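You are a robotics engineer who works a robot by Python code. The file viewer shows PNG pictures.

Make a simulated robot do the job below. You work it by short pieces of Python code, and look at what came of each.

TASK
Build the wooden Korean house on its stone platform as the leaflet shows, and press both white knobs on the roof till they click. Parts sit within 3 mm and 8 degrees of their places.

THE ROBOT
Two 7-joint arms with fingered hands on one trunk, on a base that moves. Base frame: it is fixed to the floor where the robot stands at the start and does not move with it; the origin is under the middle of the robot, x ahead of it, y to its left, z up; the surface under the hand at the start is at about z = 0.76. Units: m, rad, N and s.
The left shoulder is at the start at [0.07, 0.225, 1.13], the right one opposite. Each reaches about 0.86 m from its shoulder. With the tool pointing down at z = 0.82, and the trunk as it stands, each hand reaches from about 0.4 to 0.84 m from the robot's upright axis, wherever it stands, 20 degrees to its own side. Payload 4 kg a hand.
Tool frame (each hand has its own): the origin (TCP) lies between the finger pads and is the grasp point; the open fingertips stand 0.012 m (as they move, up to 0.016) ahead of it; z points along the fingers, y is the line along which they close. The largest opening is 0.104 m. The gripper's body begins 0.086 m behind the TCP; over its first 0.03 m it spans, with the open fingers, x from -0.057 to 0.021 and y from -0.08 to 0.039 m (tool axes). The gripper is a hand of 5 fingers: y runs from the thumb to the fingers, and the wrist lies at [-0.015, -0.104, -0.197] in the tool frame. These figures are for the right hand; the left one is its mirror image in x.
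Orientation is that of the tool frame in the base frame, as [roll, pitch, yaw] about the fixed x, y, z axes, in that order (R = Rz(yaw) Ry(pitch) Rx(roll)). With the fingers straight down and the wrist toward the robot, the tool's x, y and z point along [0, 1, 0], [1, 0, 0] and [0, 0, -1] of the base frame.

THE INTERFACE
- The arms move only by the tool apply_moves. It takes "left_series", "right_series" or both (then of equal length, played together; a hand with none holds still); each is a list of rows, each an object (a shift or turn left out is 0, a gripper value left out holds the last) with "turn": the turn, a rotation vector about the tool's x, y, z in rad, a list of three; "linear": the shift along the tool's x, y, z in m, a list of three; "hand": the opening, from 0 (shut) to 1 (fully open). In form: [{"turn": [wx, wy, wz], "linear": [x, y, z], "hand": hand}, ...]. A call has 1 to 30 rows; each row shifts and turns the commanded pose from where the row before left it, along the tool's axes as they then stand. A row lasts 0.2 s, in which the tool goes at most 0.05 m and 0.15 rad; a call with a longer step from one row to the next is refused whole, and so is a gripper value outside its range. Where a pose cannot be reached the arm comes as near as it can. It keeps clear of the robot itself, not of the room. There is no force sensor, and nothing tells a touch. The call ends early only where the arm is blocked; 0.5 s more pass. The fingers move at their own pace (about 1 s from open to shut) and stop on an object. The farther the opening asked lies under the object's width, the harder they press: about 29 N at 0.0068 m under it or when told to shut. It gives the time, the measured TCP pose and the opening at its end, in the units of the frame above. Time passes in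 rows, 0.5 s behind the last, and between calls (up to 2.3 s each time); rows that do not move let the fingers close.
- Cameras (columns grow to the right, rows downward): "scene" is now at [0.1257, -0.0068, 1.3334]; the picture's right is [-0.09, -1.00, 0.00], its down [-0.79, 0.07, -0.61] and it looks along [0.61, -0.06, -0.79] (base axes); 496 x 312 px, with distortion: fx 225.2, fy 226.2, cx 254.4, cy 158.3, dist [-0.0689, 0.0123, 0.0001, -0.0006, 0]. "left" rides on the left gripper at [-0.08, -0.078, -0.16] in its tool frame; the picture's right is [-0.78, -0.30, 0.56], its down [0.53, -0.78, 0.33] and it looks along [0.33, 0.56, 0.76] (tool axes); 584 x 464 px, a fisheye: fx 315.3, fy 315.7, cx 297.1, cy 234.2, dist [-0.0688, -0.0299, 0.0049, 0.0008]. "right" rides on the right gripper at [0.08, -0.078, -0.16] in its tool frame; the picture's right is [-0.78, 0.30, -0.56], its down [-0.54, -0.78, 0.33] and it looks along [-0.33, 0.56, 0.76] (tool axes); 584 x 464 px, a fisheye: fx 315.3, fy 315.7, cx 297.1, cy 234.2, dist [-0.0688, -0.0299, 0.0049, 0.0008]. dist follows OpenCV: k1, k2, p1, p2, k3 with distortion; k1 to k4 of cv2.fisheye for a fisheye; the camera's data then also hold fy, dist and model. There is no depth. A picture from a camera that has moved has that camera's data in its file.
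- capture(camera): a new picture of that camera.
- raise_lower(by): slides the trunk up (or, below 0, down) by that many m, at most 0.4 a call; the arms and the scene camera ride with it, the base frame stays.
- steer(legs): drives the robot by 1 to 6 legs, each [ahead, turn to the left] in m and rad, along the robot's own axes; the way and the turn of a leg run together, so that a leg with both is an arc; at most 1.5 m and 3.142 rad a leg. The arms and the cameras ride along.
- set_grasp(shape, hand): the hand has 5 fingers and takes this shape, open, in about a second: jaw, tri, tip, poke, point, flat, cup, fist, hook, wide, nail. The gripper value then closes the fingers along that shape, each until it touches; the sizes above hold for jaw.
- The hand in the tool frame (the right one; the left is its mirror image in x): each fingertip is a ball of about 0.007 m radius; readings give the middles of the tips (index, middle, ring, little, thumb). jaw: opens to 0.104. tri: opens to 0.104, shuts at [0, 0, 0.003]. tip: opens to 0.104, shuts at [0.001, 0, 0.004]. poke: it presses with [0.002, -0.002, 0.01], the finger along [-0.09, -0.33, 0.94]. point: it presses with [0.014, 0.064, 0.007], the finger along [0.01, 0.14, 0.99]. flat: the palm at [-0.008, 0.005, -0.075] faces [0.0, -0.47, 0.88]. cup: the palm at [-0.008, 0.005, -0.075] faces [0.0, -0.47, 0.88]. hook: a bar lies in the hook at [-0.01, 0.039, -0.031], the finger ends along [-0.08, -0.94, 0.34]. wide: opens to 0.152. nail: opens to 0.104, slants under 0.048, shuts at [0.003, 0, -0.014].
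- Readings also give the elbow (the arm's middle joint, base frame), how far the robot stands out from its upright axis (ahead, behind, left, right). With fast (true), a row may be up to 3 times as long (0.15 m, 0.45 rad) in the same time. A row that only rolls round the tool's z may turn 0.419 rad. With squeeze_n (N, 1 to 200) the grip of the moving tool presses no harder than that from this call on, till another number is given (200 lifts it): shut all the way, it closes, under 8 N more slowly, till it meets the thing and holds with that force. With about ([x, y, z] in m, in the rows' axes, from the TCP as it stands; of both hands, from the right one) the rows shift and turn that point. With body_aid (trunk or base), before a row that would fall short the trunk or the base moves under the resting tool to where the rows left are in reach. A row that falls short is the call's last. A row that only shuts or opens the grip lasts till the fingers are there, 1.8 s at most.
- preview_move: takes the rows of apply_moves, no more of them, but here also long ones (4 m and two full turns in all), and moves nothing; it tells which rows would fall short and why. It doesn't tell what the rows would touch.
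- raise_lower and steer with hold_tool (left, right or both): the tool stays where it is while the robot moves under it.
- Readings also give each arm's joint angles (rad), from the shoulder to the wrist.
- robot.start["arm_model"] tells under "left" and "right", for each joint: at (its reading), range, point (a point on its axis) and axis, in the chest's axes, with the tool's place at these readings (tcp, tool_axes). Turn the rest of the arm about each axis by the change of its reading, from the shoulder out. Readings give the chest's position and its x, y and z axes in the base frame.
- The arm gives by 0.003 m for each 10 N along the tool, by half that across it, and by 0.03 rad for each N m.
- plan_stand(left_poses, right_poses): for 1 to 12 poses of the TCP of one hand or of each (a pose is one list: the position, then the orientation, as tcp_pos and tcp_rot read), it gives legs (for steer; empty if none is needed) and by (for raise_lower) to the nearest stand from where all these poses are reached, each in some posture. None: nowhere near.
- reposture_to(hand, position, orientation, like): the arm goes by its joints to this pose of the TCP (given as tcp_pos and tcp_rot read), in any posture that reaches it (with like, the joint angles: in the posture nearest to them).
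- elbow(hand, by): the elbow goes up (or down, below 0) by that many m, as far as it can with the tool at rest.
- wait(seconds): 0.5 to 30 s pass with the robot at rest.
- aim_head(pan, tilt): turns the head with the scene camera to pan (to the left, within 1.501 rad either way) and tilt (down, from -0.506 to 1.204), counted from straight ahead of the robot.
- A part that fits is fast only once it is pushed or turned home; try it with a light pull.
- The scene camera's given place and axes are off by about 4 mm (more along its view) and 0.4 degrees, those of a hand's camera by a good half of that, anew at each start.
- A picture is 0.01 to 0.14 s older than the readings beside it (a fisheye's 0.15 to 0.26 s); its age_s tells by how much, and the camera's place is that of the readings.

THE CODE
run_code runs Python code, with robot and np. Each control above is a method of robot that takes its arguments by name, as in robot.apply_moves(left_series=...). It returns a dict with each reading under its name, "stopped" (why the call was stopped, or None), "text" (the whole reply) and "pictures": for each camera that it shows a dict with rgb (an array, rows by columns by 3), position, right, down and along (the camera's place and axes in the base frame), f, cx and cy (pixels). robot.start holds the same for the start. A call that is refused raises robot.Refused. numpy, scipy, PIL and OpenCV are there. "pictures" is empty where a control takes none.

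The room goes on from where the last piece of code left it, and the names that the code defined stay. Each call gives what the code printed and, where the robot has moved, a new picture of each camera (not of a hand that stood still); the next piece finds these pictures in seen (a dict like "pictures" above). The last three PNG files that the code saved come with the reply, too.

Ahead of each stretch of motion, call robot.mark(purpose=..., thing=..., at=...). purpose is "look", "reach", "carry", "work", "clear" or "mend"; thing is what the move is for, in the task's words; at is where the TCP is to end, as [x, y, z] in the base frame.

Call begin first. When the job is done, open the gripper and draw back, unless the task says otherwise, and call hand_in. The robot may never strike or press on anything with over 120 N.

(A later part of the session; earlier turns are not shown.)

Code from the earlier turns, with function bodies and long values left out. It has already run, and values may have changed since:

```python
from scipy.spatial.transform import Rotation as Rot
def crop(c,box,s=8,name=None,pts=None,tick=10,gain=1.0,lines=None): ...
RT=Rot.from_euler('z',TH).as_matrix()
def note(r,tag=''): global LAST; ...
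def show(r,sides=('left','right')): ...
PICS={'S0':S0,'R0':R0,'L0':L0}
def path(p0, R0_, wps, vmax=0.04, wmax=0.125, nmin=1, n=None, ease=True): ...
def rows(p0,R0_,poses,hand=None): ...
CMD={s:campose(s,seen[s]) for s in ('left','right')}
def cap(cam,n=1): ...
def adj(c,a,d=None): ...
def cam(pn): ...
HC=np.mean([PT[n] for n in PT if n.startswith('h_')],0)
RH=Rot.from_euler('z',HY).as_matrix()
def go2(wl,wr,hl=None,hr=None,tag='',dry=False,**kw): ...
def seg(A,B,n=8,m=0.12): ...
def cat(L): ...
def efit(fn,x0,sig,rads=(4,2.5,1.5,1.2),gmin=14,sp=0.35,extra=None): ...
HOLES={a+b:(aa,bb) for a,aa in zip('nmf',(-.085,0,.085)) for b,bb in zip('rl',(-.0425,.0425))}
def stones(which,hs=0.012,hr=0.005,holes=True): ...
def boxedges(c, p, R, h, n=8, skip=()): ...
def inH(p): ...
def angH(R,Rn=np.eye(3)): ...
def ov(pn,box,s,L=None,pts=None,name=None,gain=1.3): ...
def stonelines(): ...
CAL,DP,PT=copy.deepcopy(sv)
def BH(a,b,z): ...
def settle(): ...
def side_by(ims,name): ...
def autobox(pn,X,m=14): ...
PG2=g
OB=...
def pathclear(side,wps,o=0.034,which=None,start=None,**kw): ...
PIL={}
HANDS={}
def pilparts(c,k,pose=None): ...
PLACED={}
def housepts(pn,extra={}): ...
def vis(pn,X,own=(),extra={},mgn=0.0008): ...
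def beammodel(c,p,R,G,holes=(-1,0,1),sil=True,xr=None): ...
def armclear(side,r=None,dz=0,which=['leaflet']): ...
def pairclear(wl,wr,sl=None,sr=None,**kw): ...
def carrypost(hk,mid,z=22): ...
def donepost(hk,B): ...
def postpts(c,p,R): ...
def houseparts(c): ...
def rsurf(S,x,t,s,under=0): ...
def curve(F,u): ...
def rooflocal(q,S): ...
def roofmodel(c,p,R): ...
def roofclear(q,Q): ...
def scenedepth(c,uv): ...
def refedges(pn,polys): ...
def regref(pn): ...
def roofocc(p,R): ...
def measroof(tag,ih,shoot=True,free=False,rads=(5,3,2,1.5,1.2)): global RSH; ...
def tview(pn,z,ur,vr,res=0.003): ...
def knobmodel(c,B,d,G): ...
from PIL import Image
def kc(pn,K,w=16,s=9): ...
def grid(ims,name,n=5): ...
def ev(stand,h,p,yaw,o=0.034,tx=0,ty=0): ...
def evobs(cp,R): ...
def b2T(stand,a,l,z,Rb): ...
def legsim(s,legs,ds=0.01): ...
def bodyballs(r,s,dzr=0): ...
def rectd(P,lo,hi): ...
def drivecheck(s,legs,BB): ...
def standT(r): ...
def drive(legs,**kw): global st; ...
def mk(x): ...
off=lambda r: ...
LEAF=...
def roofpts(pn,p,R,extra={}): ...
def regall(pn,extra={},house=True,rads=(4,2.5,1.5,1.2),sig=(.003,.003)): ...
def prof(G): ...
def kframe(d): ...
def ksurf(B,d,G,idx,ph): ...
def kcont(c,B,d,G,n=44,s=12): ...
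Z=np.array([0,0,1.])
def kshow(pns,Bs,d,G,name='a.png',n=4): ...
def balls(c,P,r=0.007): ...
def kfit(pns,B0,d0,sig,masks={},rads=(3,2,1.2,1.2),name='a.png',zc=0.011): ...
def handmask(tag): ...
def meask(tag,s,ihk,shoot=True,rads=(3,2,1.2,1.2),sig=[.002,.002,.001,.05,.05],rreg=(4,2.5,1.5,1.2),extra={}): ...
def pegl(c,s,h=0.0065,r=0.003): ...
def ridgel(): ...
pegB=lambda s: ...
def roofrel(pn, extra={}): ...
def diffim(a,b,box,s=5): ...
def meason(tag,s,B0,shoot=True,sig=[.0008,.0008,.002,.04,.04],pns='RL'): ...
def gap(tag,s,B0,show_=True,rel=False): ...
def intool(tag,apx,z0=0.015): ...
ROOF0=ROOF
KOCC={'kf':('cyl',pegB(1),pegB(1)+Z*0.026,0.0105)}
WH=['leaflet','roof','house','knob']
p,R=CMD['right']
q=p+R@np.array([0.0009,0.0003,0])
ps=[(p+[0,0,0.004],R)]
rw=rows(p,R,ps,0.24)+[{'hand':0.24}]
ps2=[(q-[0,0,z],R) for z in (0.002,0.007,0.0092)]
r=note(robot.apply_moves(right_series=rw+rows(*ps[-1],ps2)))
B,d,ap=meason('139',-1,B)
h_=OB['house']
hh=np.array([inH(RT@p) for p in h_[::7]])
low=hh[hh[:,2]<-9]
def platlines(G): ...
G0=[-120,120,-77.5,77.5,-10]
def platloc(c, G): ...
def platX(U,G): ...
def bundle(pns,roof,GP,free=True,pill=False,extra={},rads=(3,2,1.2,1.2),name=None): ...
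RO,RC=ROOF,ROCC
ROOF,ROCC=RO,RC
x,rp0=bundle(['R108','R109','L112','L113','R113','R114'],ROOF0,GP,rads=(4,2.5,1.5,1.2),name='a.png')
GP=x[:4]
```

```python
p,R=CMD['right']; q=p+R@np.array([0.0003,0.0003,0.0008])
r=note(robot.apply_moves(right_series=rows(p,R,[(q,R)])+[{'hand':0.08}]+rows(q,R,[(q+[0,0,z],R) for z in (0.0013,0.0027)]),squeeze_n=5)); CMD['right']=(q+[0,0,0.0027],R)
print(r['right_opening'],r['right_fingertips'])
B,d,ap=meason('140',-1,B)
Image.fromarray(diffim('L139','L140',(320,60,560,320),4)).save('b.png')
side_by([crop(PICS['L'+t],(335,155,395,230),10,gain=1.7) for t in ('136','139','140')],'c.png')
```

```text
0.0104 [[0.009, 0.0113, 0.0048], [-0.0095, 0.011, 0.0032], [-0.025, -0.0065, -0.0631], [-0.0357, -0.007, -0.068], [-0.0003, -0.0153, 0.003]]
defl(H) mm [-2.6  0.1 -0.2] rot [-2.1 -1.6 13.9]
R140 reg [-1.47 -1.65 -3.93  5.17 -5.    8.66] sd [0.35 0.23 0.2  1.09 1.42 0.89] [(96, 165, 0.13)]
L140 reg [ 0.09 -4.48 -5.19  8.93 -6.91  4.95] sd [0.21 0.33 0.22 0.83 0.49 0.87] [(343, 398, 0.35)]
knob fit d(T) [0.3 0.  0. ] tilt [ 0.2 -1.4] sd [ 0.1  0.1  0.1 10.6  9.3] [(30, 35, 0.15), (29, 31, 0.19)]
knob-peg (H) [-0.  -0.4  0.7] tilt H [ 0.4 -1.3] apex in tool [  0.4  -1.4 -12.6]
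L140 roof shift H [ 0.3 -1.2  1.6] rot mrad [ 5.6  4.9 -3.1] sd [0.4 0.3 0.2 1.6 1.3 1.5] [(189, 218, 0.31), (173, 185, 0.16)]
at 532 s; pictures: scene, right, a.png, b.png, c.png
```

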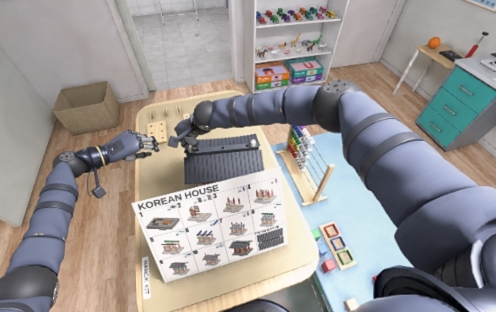

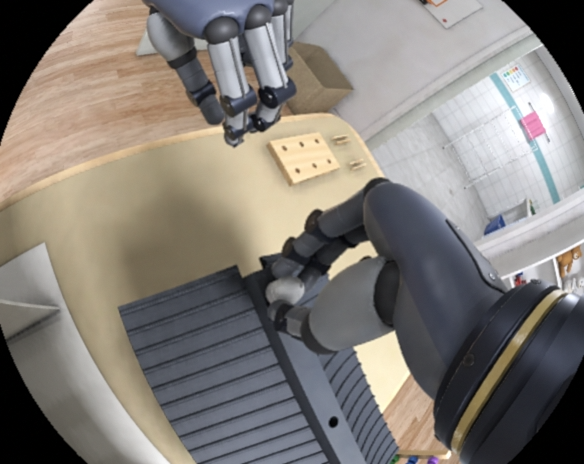

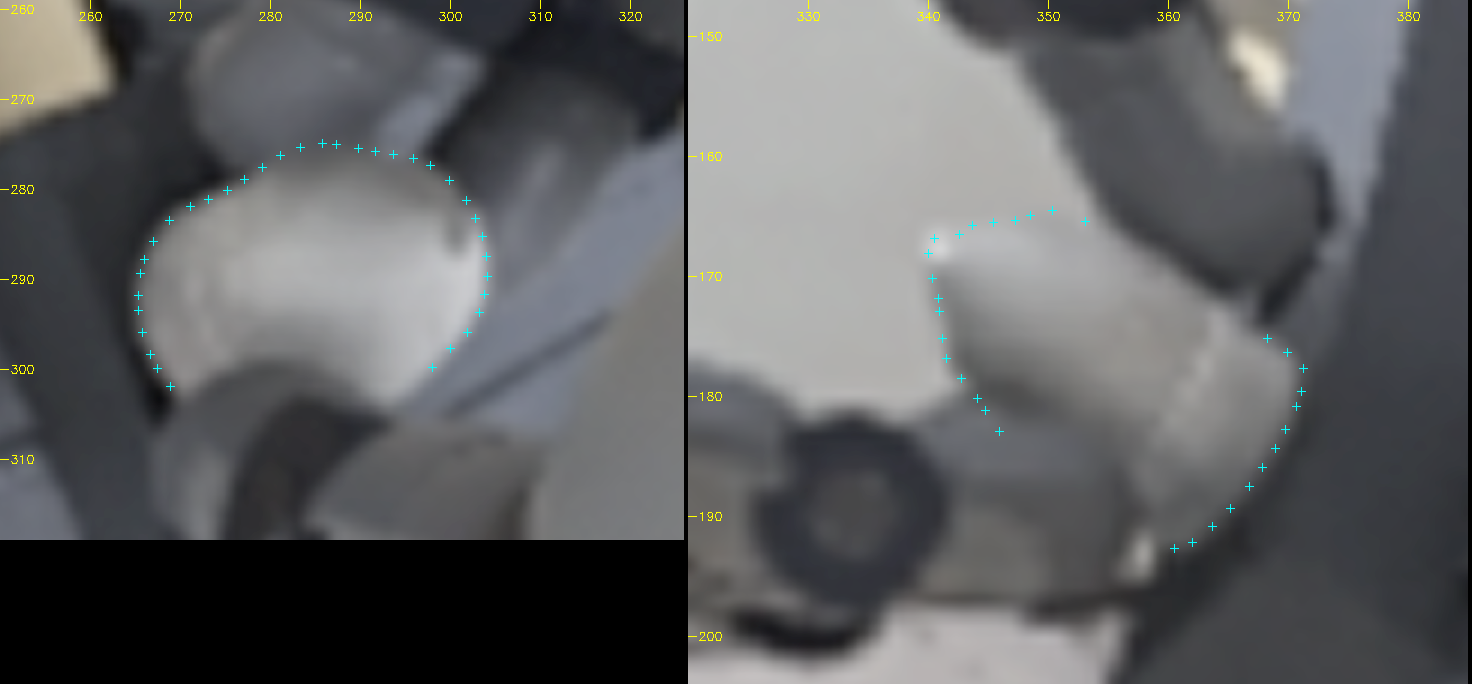

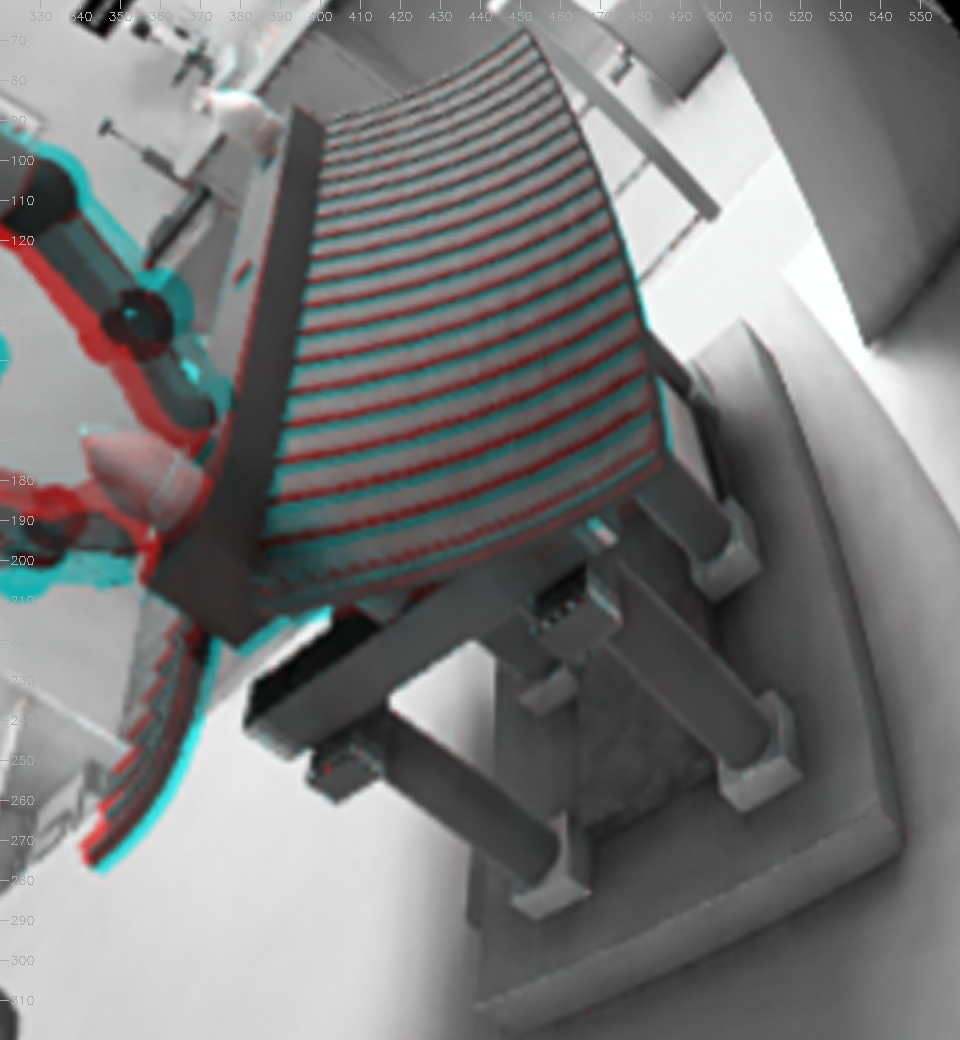

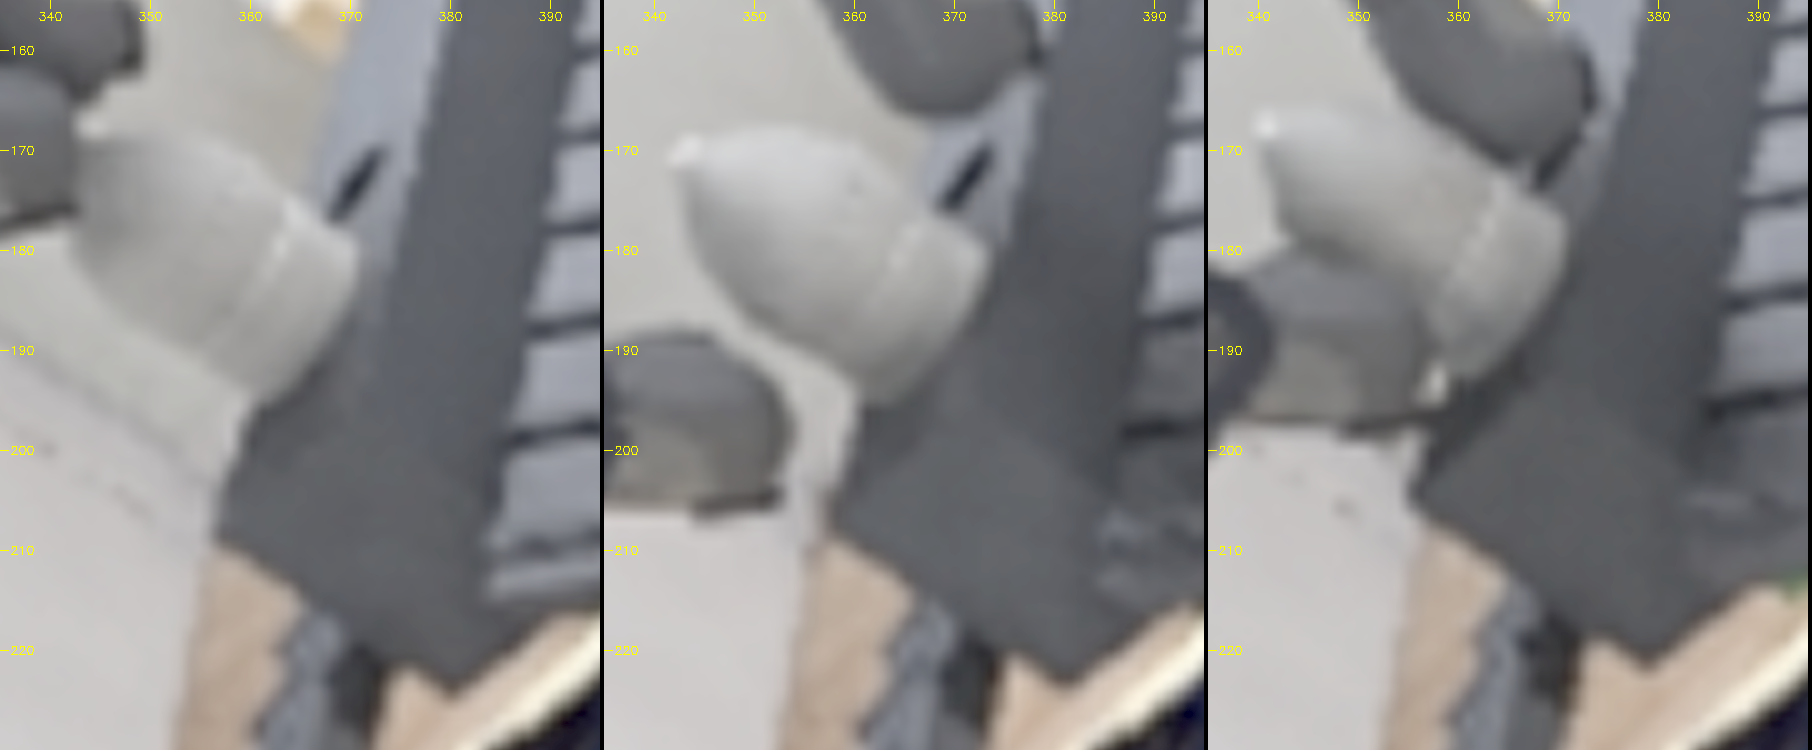

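```python
p,R=CMD['right']; q=p+RH@np.array([-0.0005,0.001,0])
ps=[(q-[0,0,0.0008],R),(q-[0,0,0.002],R),(q-[0,0,0.0031],R)]
r=note(robot.apply_moves(right_series=rows(p,R,ps)+[{},{'hand':0.3}])); CMD['right']=ps[-1]; print(r['right_opening'])
B,d,ap=meason('141',-1,pegB(-1)+[0,0,0.0006]); x,rp=bundle(['L141'],ROOF,GP,False,extra=KOCC,name='c.png')
Image.fromarray(diffim('L139','L141',(320,60,560,320),4)).save('b.png')
```

```text
0.0285
defl(H) mm [-2.9  0.9  0.2] rot [-2.8 -2.2 13.9]
R141 reg [-0.68 -2.37 -1.36  3.85 -0.48  6.23] sd [0.37 0.24 0.2  1.09 1.45 0.96] [(94, 166, 0.08)]
L141 reg [ 1.5  -5.3   0.75  2.55  4.56  6.99] sd [0.19 0.27 0.21 0.7  0.44 0.75] [(354, 394, 0.19)]
knob fit d(T) [-0.2 -0.3  0. ] tilt [-0.2 -0.9] sd [0.1 0.1 0.1 9.4 7.1] [(46, 48, 0.08), (48, 48, 0.09)]
knob-peg (H) [-0.1 -0.3  0.6] tilt H [-0.1 -1. ] apex in tool [  0.9  -1.  -12.8]
L141 roof shift H [-0.3 -0.4  0.1] rot mrad [-2.6  1.2  1. ] sd [0.3 0.3 0.2 1.6 1.1 1.5] [(186, 212, 0.2), (165, 179, 0.17)]
plat [119.7  80.  -15.2 -39. ] roof [5.000e-01 1.000e-01 1.716e+02] [ 0.26 -0.07  0.09] sd [0.4 0.3 0.3 2.  1.5 1.5] pegs [[-105.3, -0.1, 171.5], [106.3, 0.2, 171.7]] [(344, 367, 0.18)]
at 535 s; pictures: scene, right, a.png, c.png, b.png
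```

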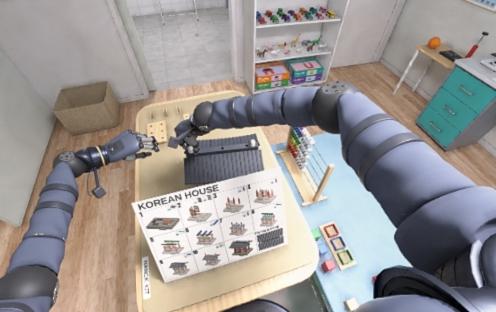

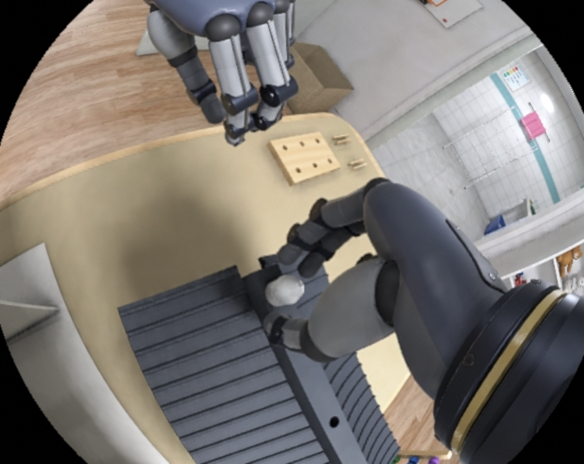

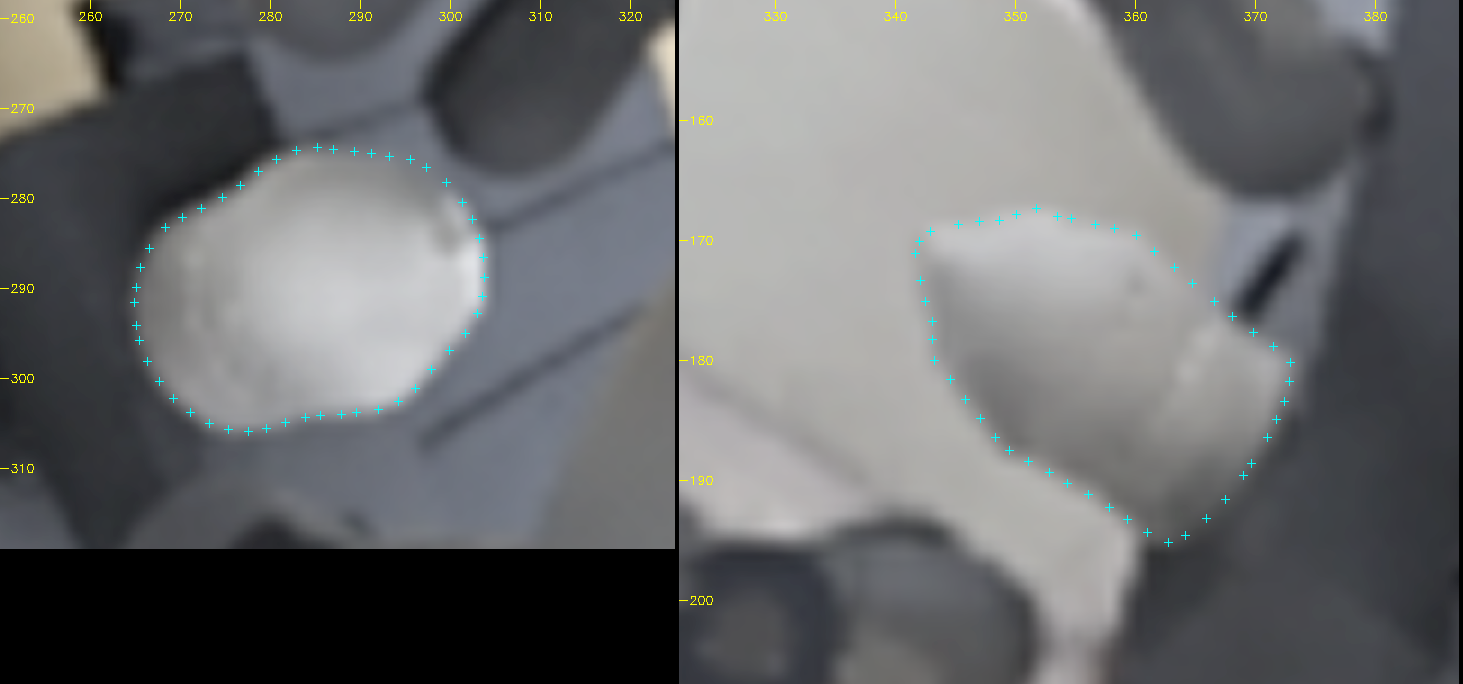

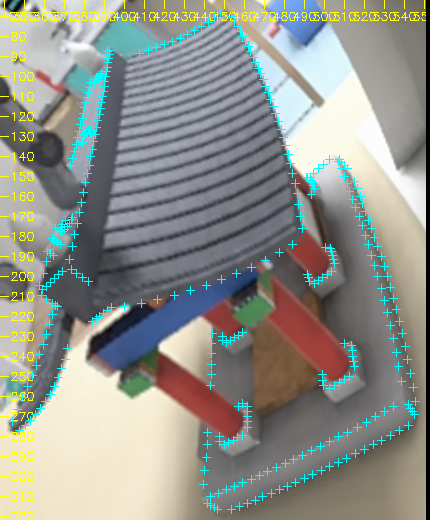

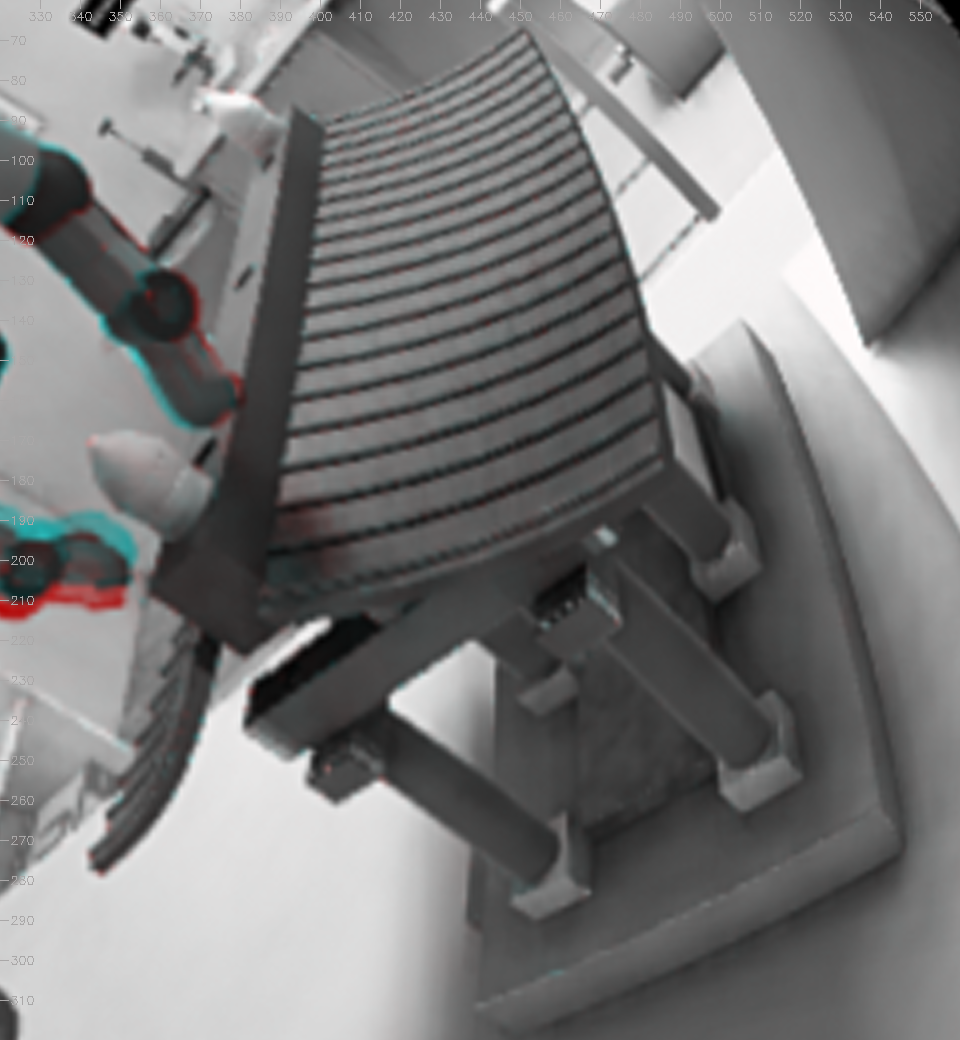

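```python
def partcheck(pn,x,roof,extra={}):
    DP[pn]=x[10:16].copy(); c=cam(pn); c['mask']=None; occ={**roofocc(*roof),**LEAF,**extra}; allX=[]
    for k in HOLES:
        (X,Tn),own=pilparts(c,k)[0]; m=vis(pn,X,own,occ)
        if m.sum()<10: continue
        X,Tn=X[m],Tn[m]; Bp,dp=PIL[k]; hgt=((X-Bp)@dp/PG2[1])[:,None]
        y,sd,info=efit(lambda y:[(c,X+(1-hgt)*(RH@np.r_[y[:2],0])+hgt*(RH@np.r_[y[2:4],0])+[0,0,y[4]],Tn)],np.zeros(5),[.0006]*2+[.001]*2+[.0005],(2,1.5,1.2))
        print('pillar',k,'foot off',np.round(inH(Bp)[:2]+y[:2]*1e3-np.array(HOLES[k])*1e3,1),'top off',np.round(inH(Bp+dp*PG2[1])[:2]+y[2:4]*1e3-np.array(HOLES[k])*1e3,1),'dz',round(y[4]*1e3,1),info); allX.append(X)
    for k,(p,R,G) in PLACED.items():
        X,Tn=cat(beammodel(c,p,R,G)); m=vis(pn,X,(k,),occ)
        if m.sum()<8: continue
        X,Tn=X[m],Tn[m]; y,sd,info=efit(lambda y:[(c,X+RH@y,Tn)],np.zeros(3),[.001]*3,(2,1.5,1.2)); print('beam',k,np.round(inH(p)+y*1e3,1),'shift',np.round(y*1e3,1),'sd',np.round(sd*1e3,1),info); allX.append(X)
    return np.vstack(allX)
X=partcheck('L141',x,rp,KOCC)
Image.fromarray(ov('L141',(370,150,550,325),6,pts=X,L=stonelines(),gain=1.5)).save('a.png')
```

```text
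pillar nr foot off [-0.6 -0.7] top off [ 0.6 -0.3] dz 0.1 [(25, 28, 0.22)]
pillar nl foot off [-0.3  0.1] top off [0.  0.6] dz -0.2 [(25, 27, 0.09)]
pillar mr foot off [-0.6  0.1] top off [ 0.4 -0.5] dz -0.1 [(12, 12, 0.25)]
beam gb [ -0.9 -41.4  85. ] shift [-1.6  1.3 -0.8] sd [0.7 0.5 0.6] [(11, 11, 0.09)]
beam gf [-0.4 43.3 85.6] shift [-1.1  1.  -0.2] sd [0.6 0.6 0.5] [(12, 12, 0.07)]
beam bn [-8.480e+01  1.000e-01  1.003e+02] shift [-0.6  0.6 -0.7] sd [0.6 0.7 0.4] [(37, 49, 0.17)]
at 535 s; pictures: a.png
```

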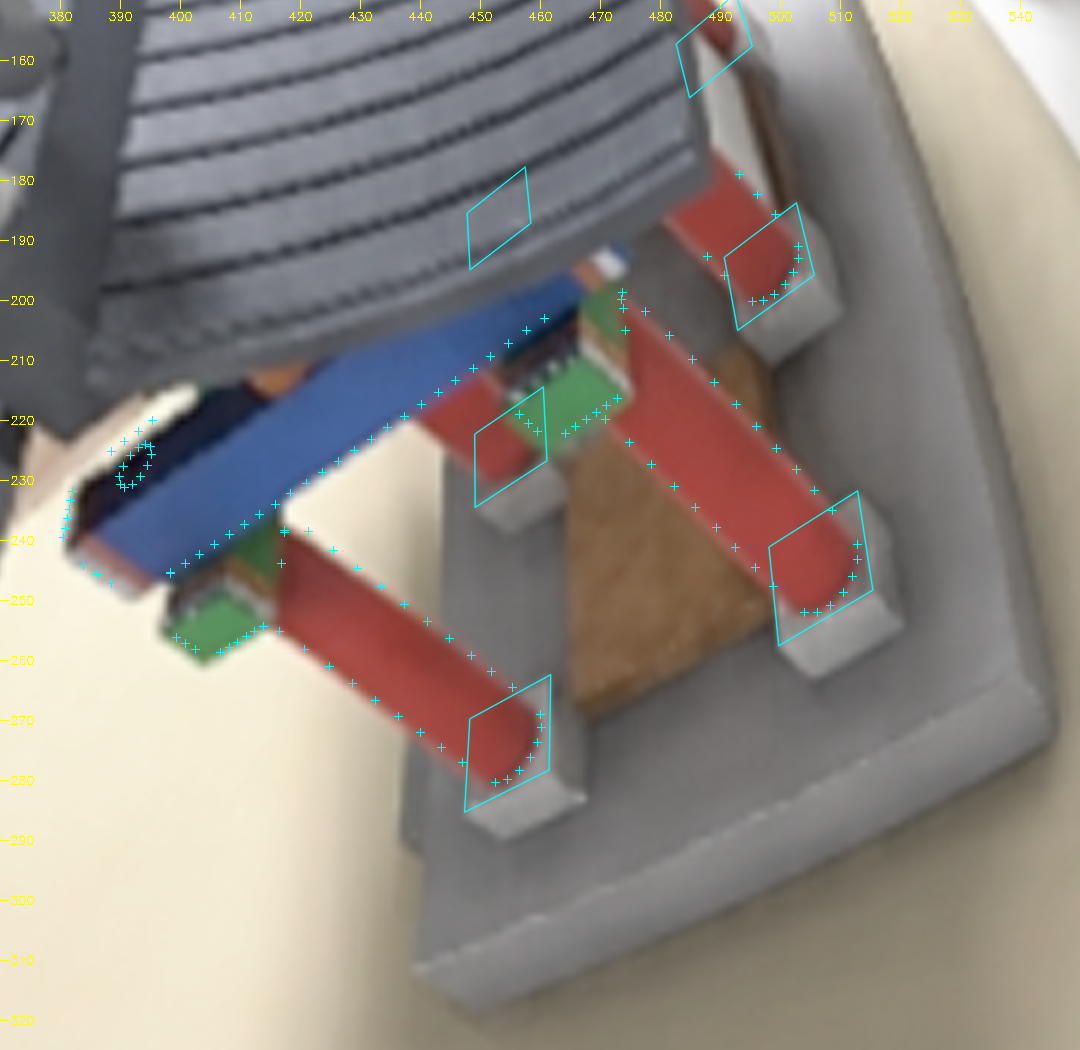

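```python
p,R=CMD['right']; pl,Rl=CMD['left']
wr=[(p+[0,0,0.05],R),(p+RT@np.array([0.12,-0.07,0.15]),R)]; wl=[(pl+RT@np.array([-0.07,-0.06,0.09]),Rl)]
print(pathclear('right',wr,0.03,WH),pathclear('left',wl,0.1,WH),pairclear(wl,wr))
n=max(len(path(*CMD['left'],wl)),len(path(*CMD['right'],wr))); hr=[0.3,0.3]+[1.0]*(n-2); hl=[0.15]+[1.0]*(n-1)
robot.mark(purpose='clear',thing='wooden Korean house',at=[float(v) for v in wr[-1][0]])
r=go2(wl,wr,hl=hl,hr=hr); show(r); settle()
PICS['L142']=cap('left',4); PICS['R142']=cap('right',4); PICS['S142']=cap('scene',4); HANDS['142']=LAST; print(LAST['left_opening'],LAST['right_opening'],armclear('left',which=WH),armclear('right',which=WH))
KOCC['kn']=('cyl',pegB(-1),pegB(-1)+Z*0.026,0.0105); regall('L142',KOCC,rads=(6,4,2.5,1.5,1.2)); regall('R142',KOCC,house=False,rads=(6,4,2.5,1.5,1.2))
x,rp=bundle(['L142'],ROOF,GP,False,extra=KOCC)
side_by([ov('L142',(310,70,530,320),4,gain=1.2),ov('S142',(125,80,330,300),4,gain=1.1)],'a.png')
```

```text
{'roof': (11, (0, -22, 3), 0.0)} {} [71, 89, 119, 156, 195, 236, 253]
left [0.5297, -0.284, 1.0961] T [ 0.3959 -0.4522  1.0961] [2.524, -0.332, 2.268] 0.0971 q [0.552, 0.656, -0.29, 1.391, 1.826, -1.121, -1.496] elb [ 0.211 -0.842  1.144]
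right [0.8324, -0.2002, 1.147] T [ 0.7087 -0.4803  1.147 ] [3.107, 0.03, -2.211] 0.1017 q [1.73, 0.682, -1.857, 1.758, 1.227, -0.782, 0.679] elb [ 1.051 -0.741  1.397]
t 537.1 [0.9634, -0.7808, 1.919] [0.9457, -0.7891, 1.3633]
0.0971 0.1017 {} {}
L142 reg [ 3.84 -4.85  1.7   1.74  7.05  8.1 ] sd [0.37 0.45 0.41 0.91 0.69 0.94] [(331, 377, 0.21)]
R142 reg [ 1.59 -3.53 -2.35 11.74  3.33  6.28] sd [0.69 0.49 0.29 1.3  1.56 1.  ] [(172, 186, 0.19)]
plat [119.7  80.  -15.2 -39. ] roof [5.000e-01 1.000e-01 1.716e+02] [ 0.37 -0.1   0.12] sd [0.5 0.5 0.5 2.4 2.  1.9] pegs [[-105.3, -0.1, 171.4], [106.3, 0.3, 171.8]] [(347, 376, 0.2)]
at 544 s; pictures: scene, right, left, a.png
```

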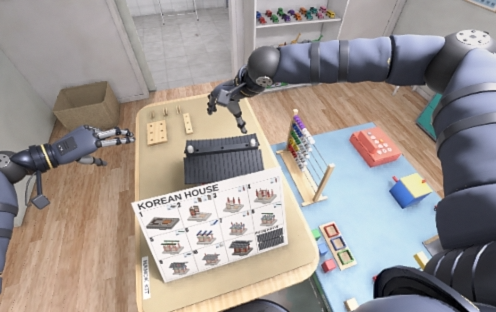

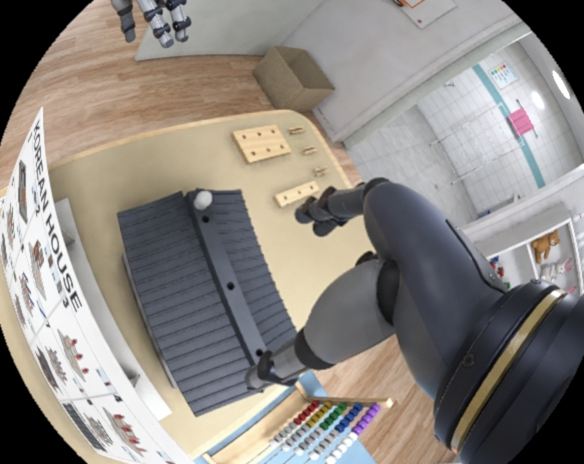

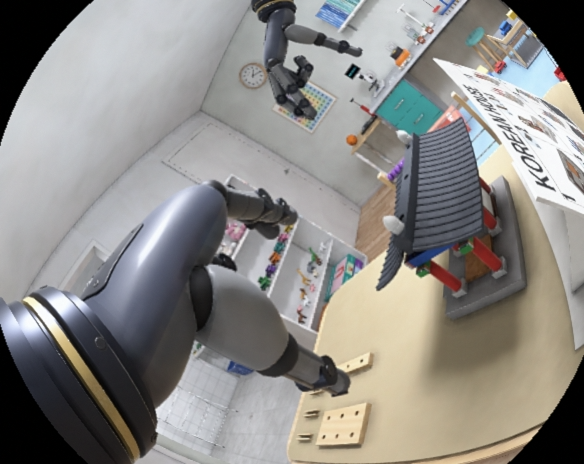

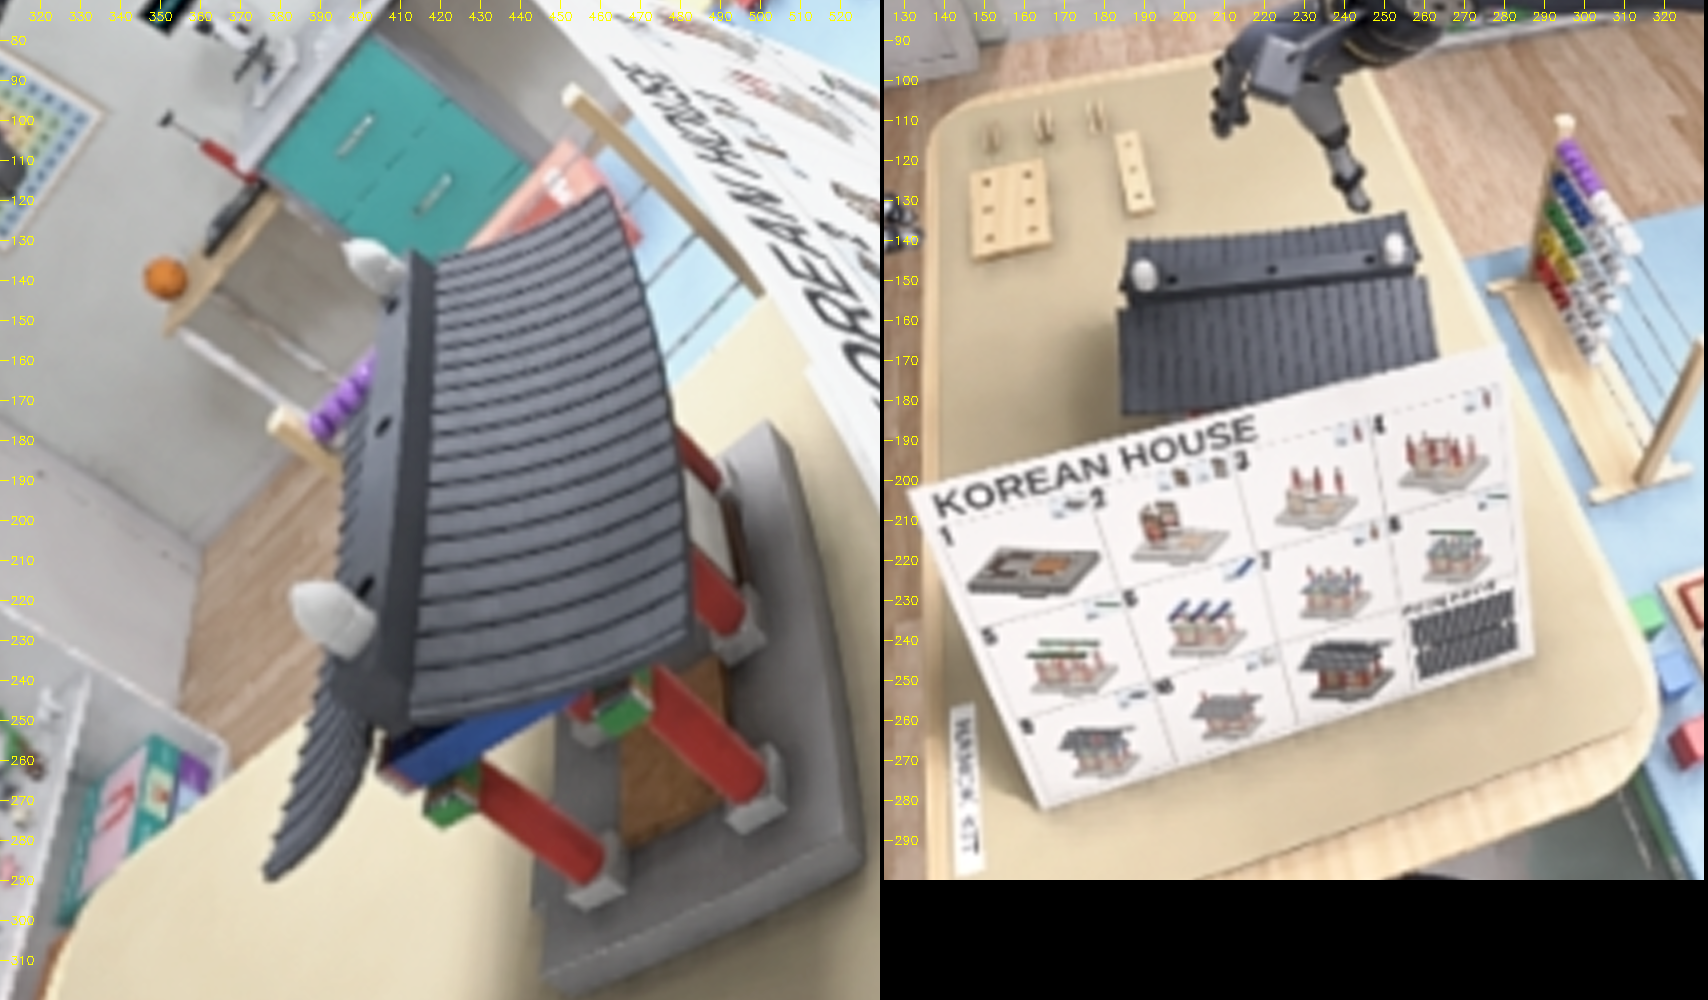

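Request:
hand_in()

```text
Handed in.
```

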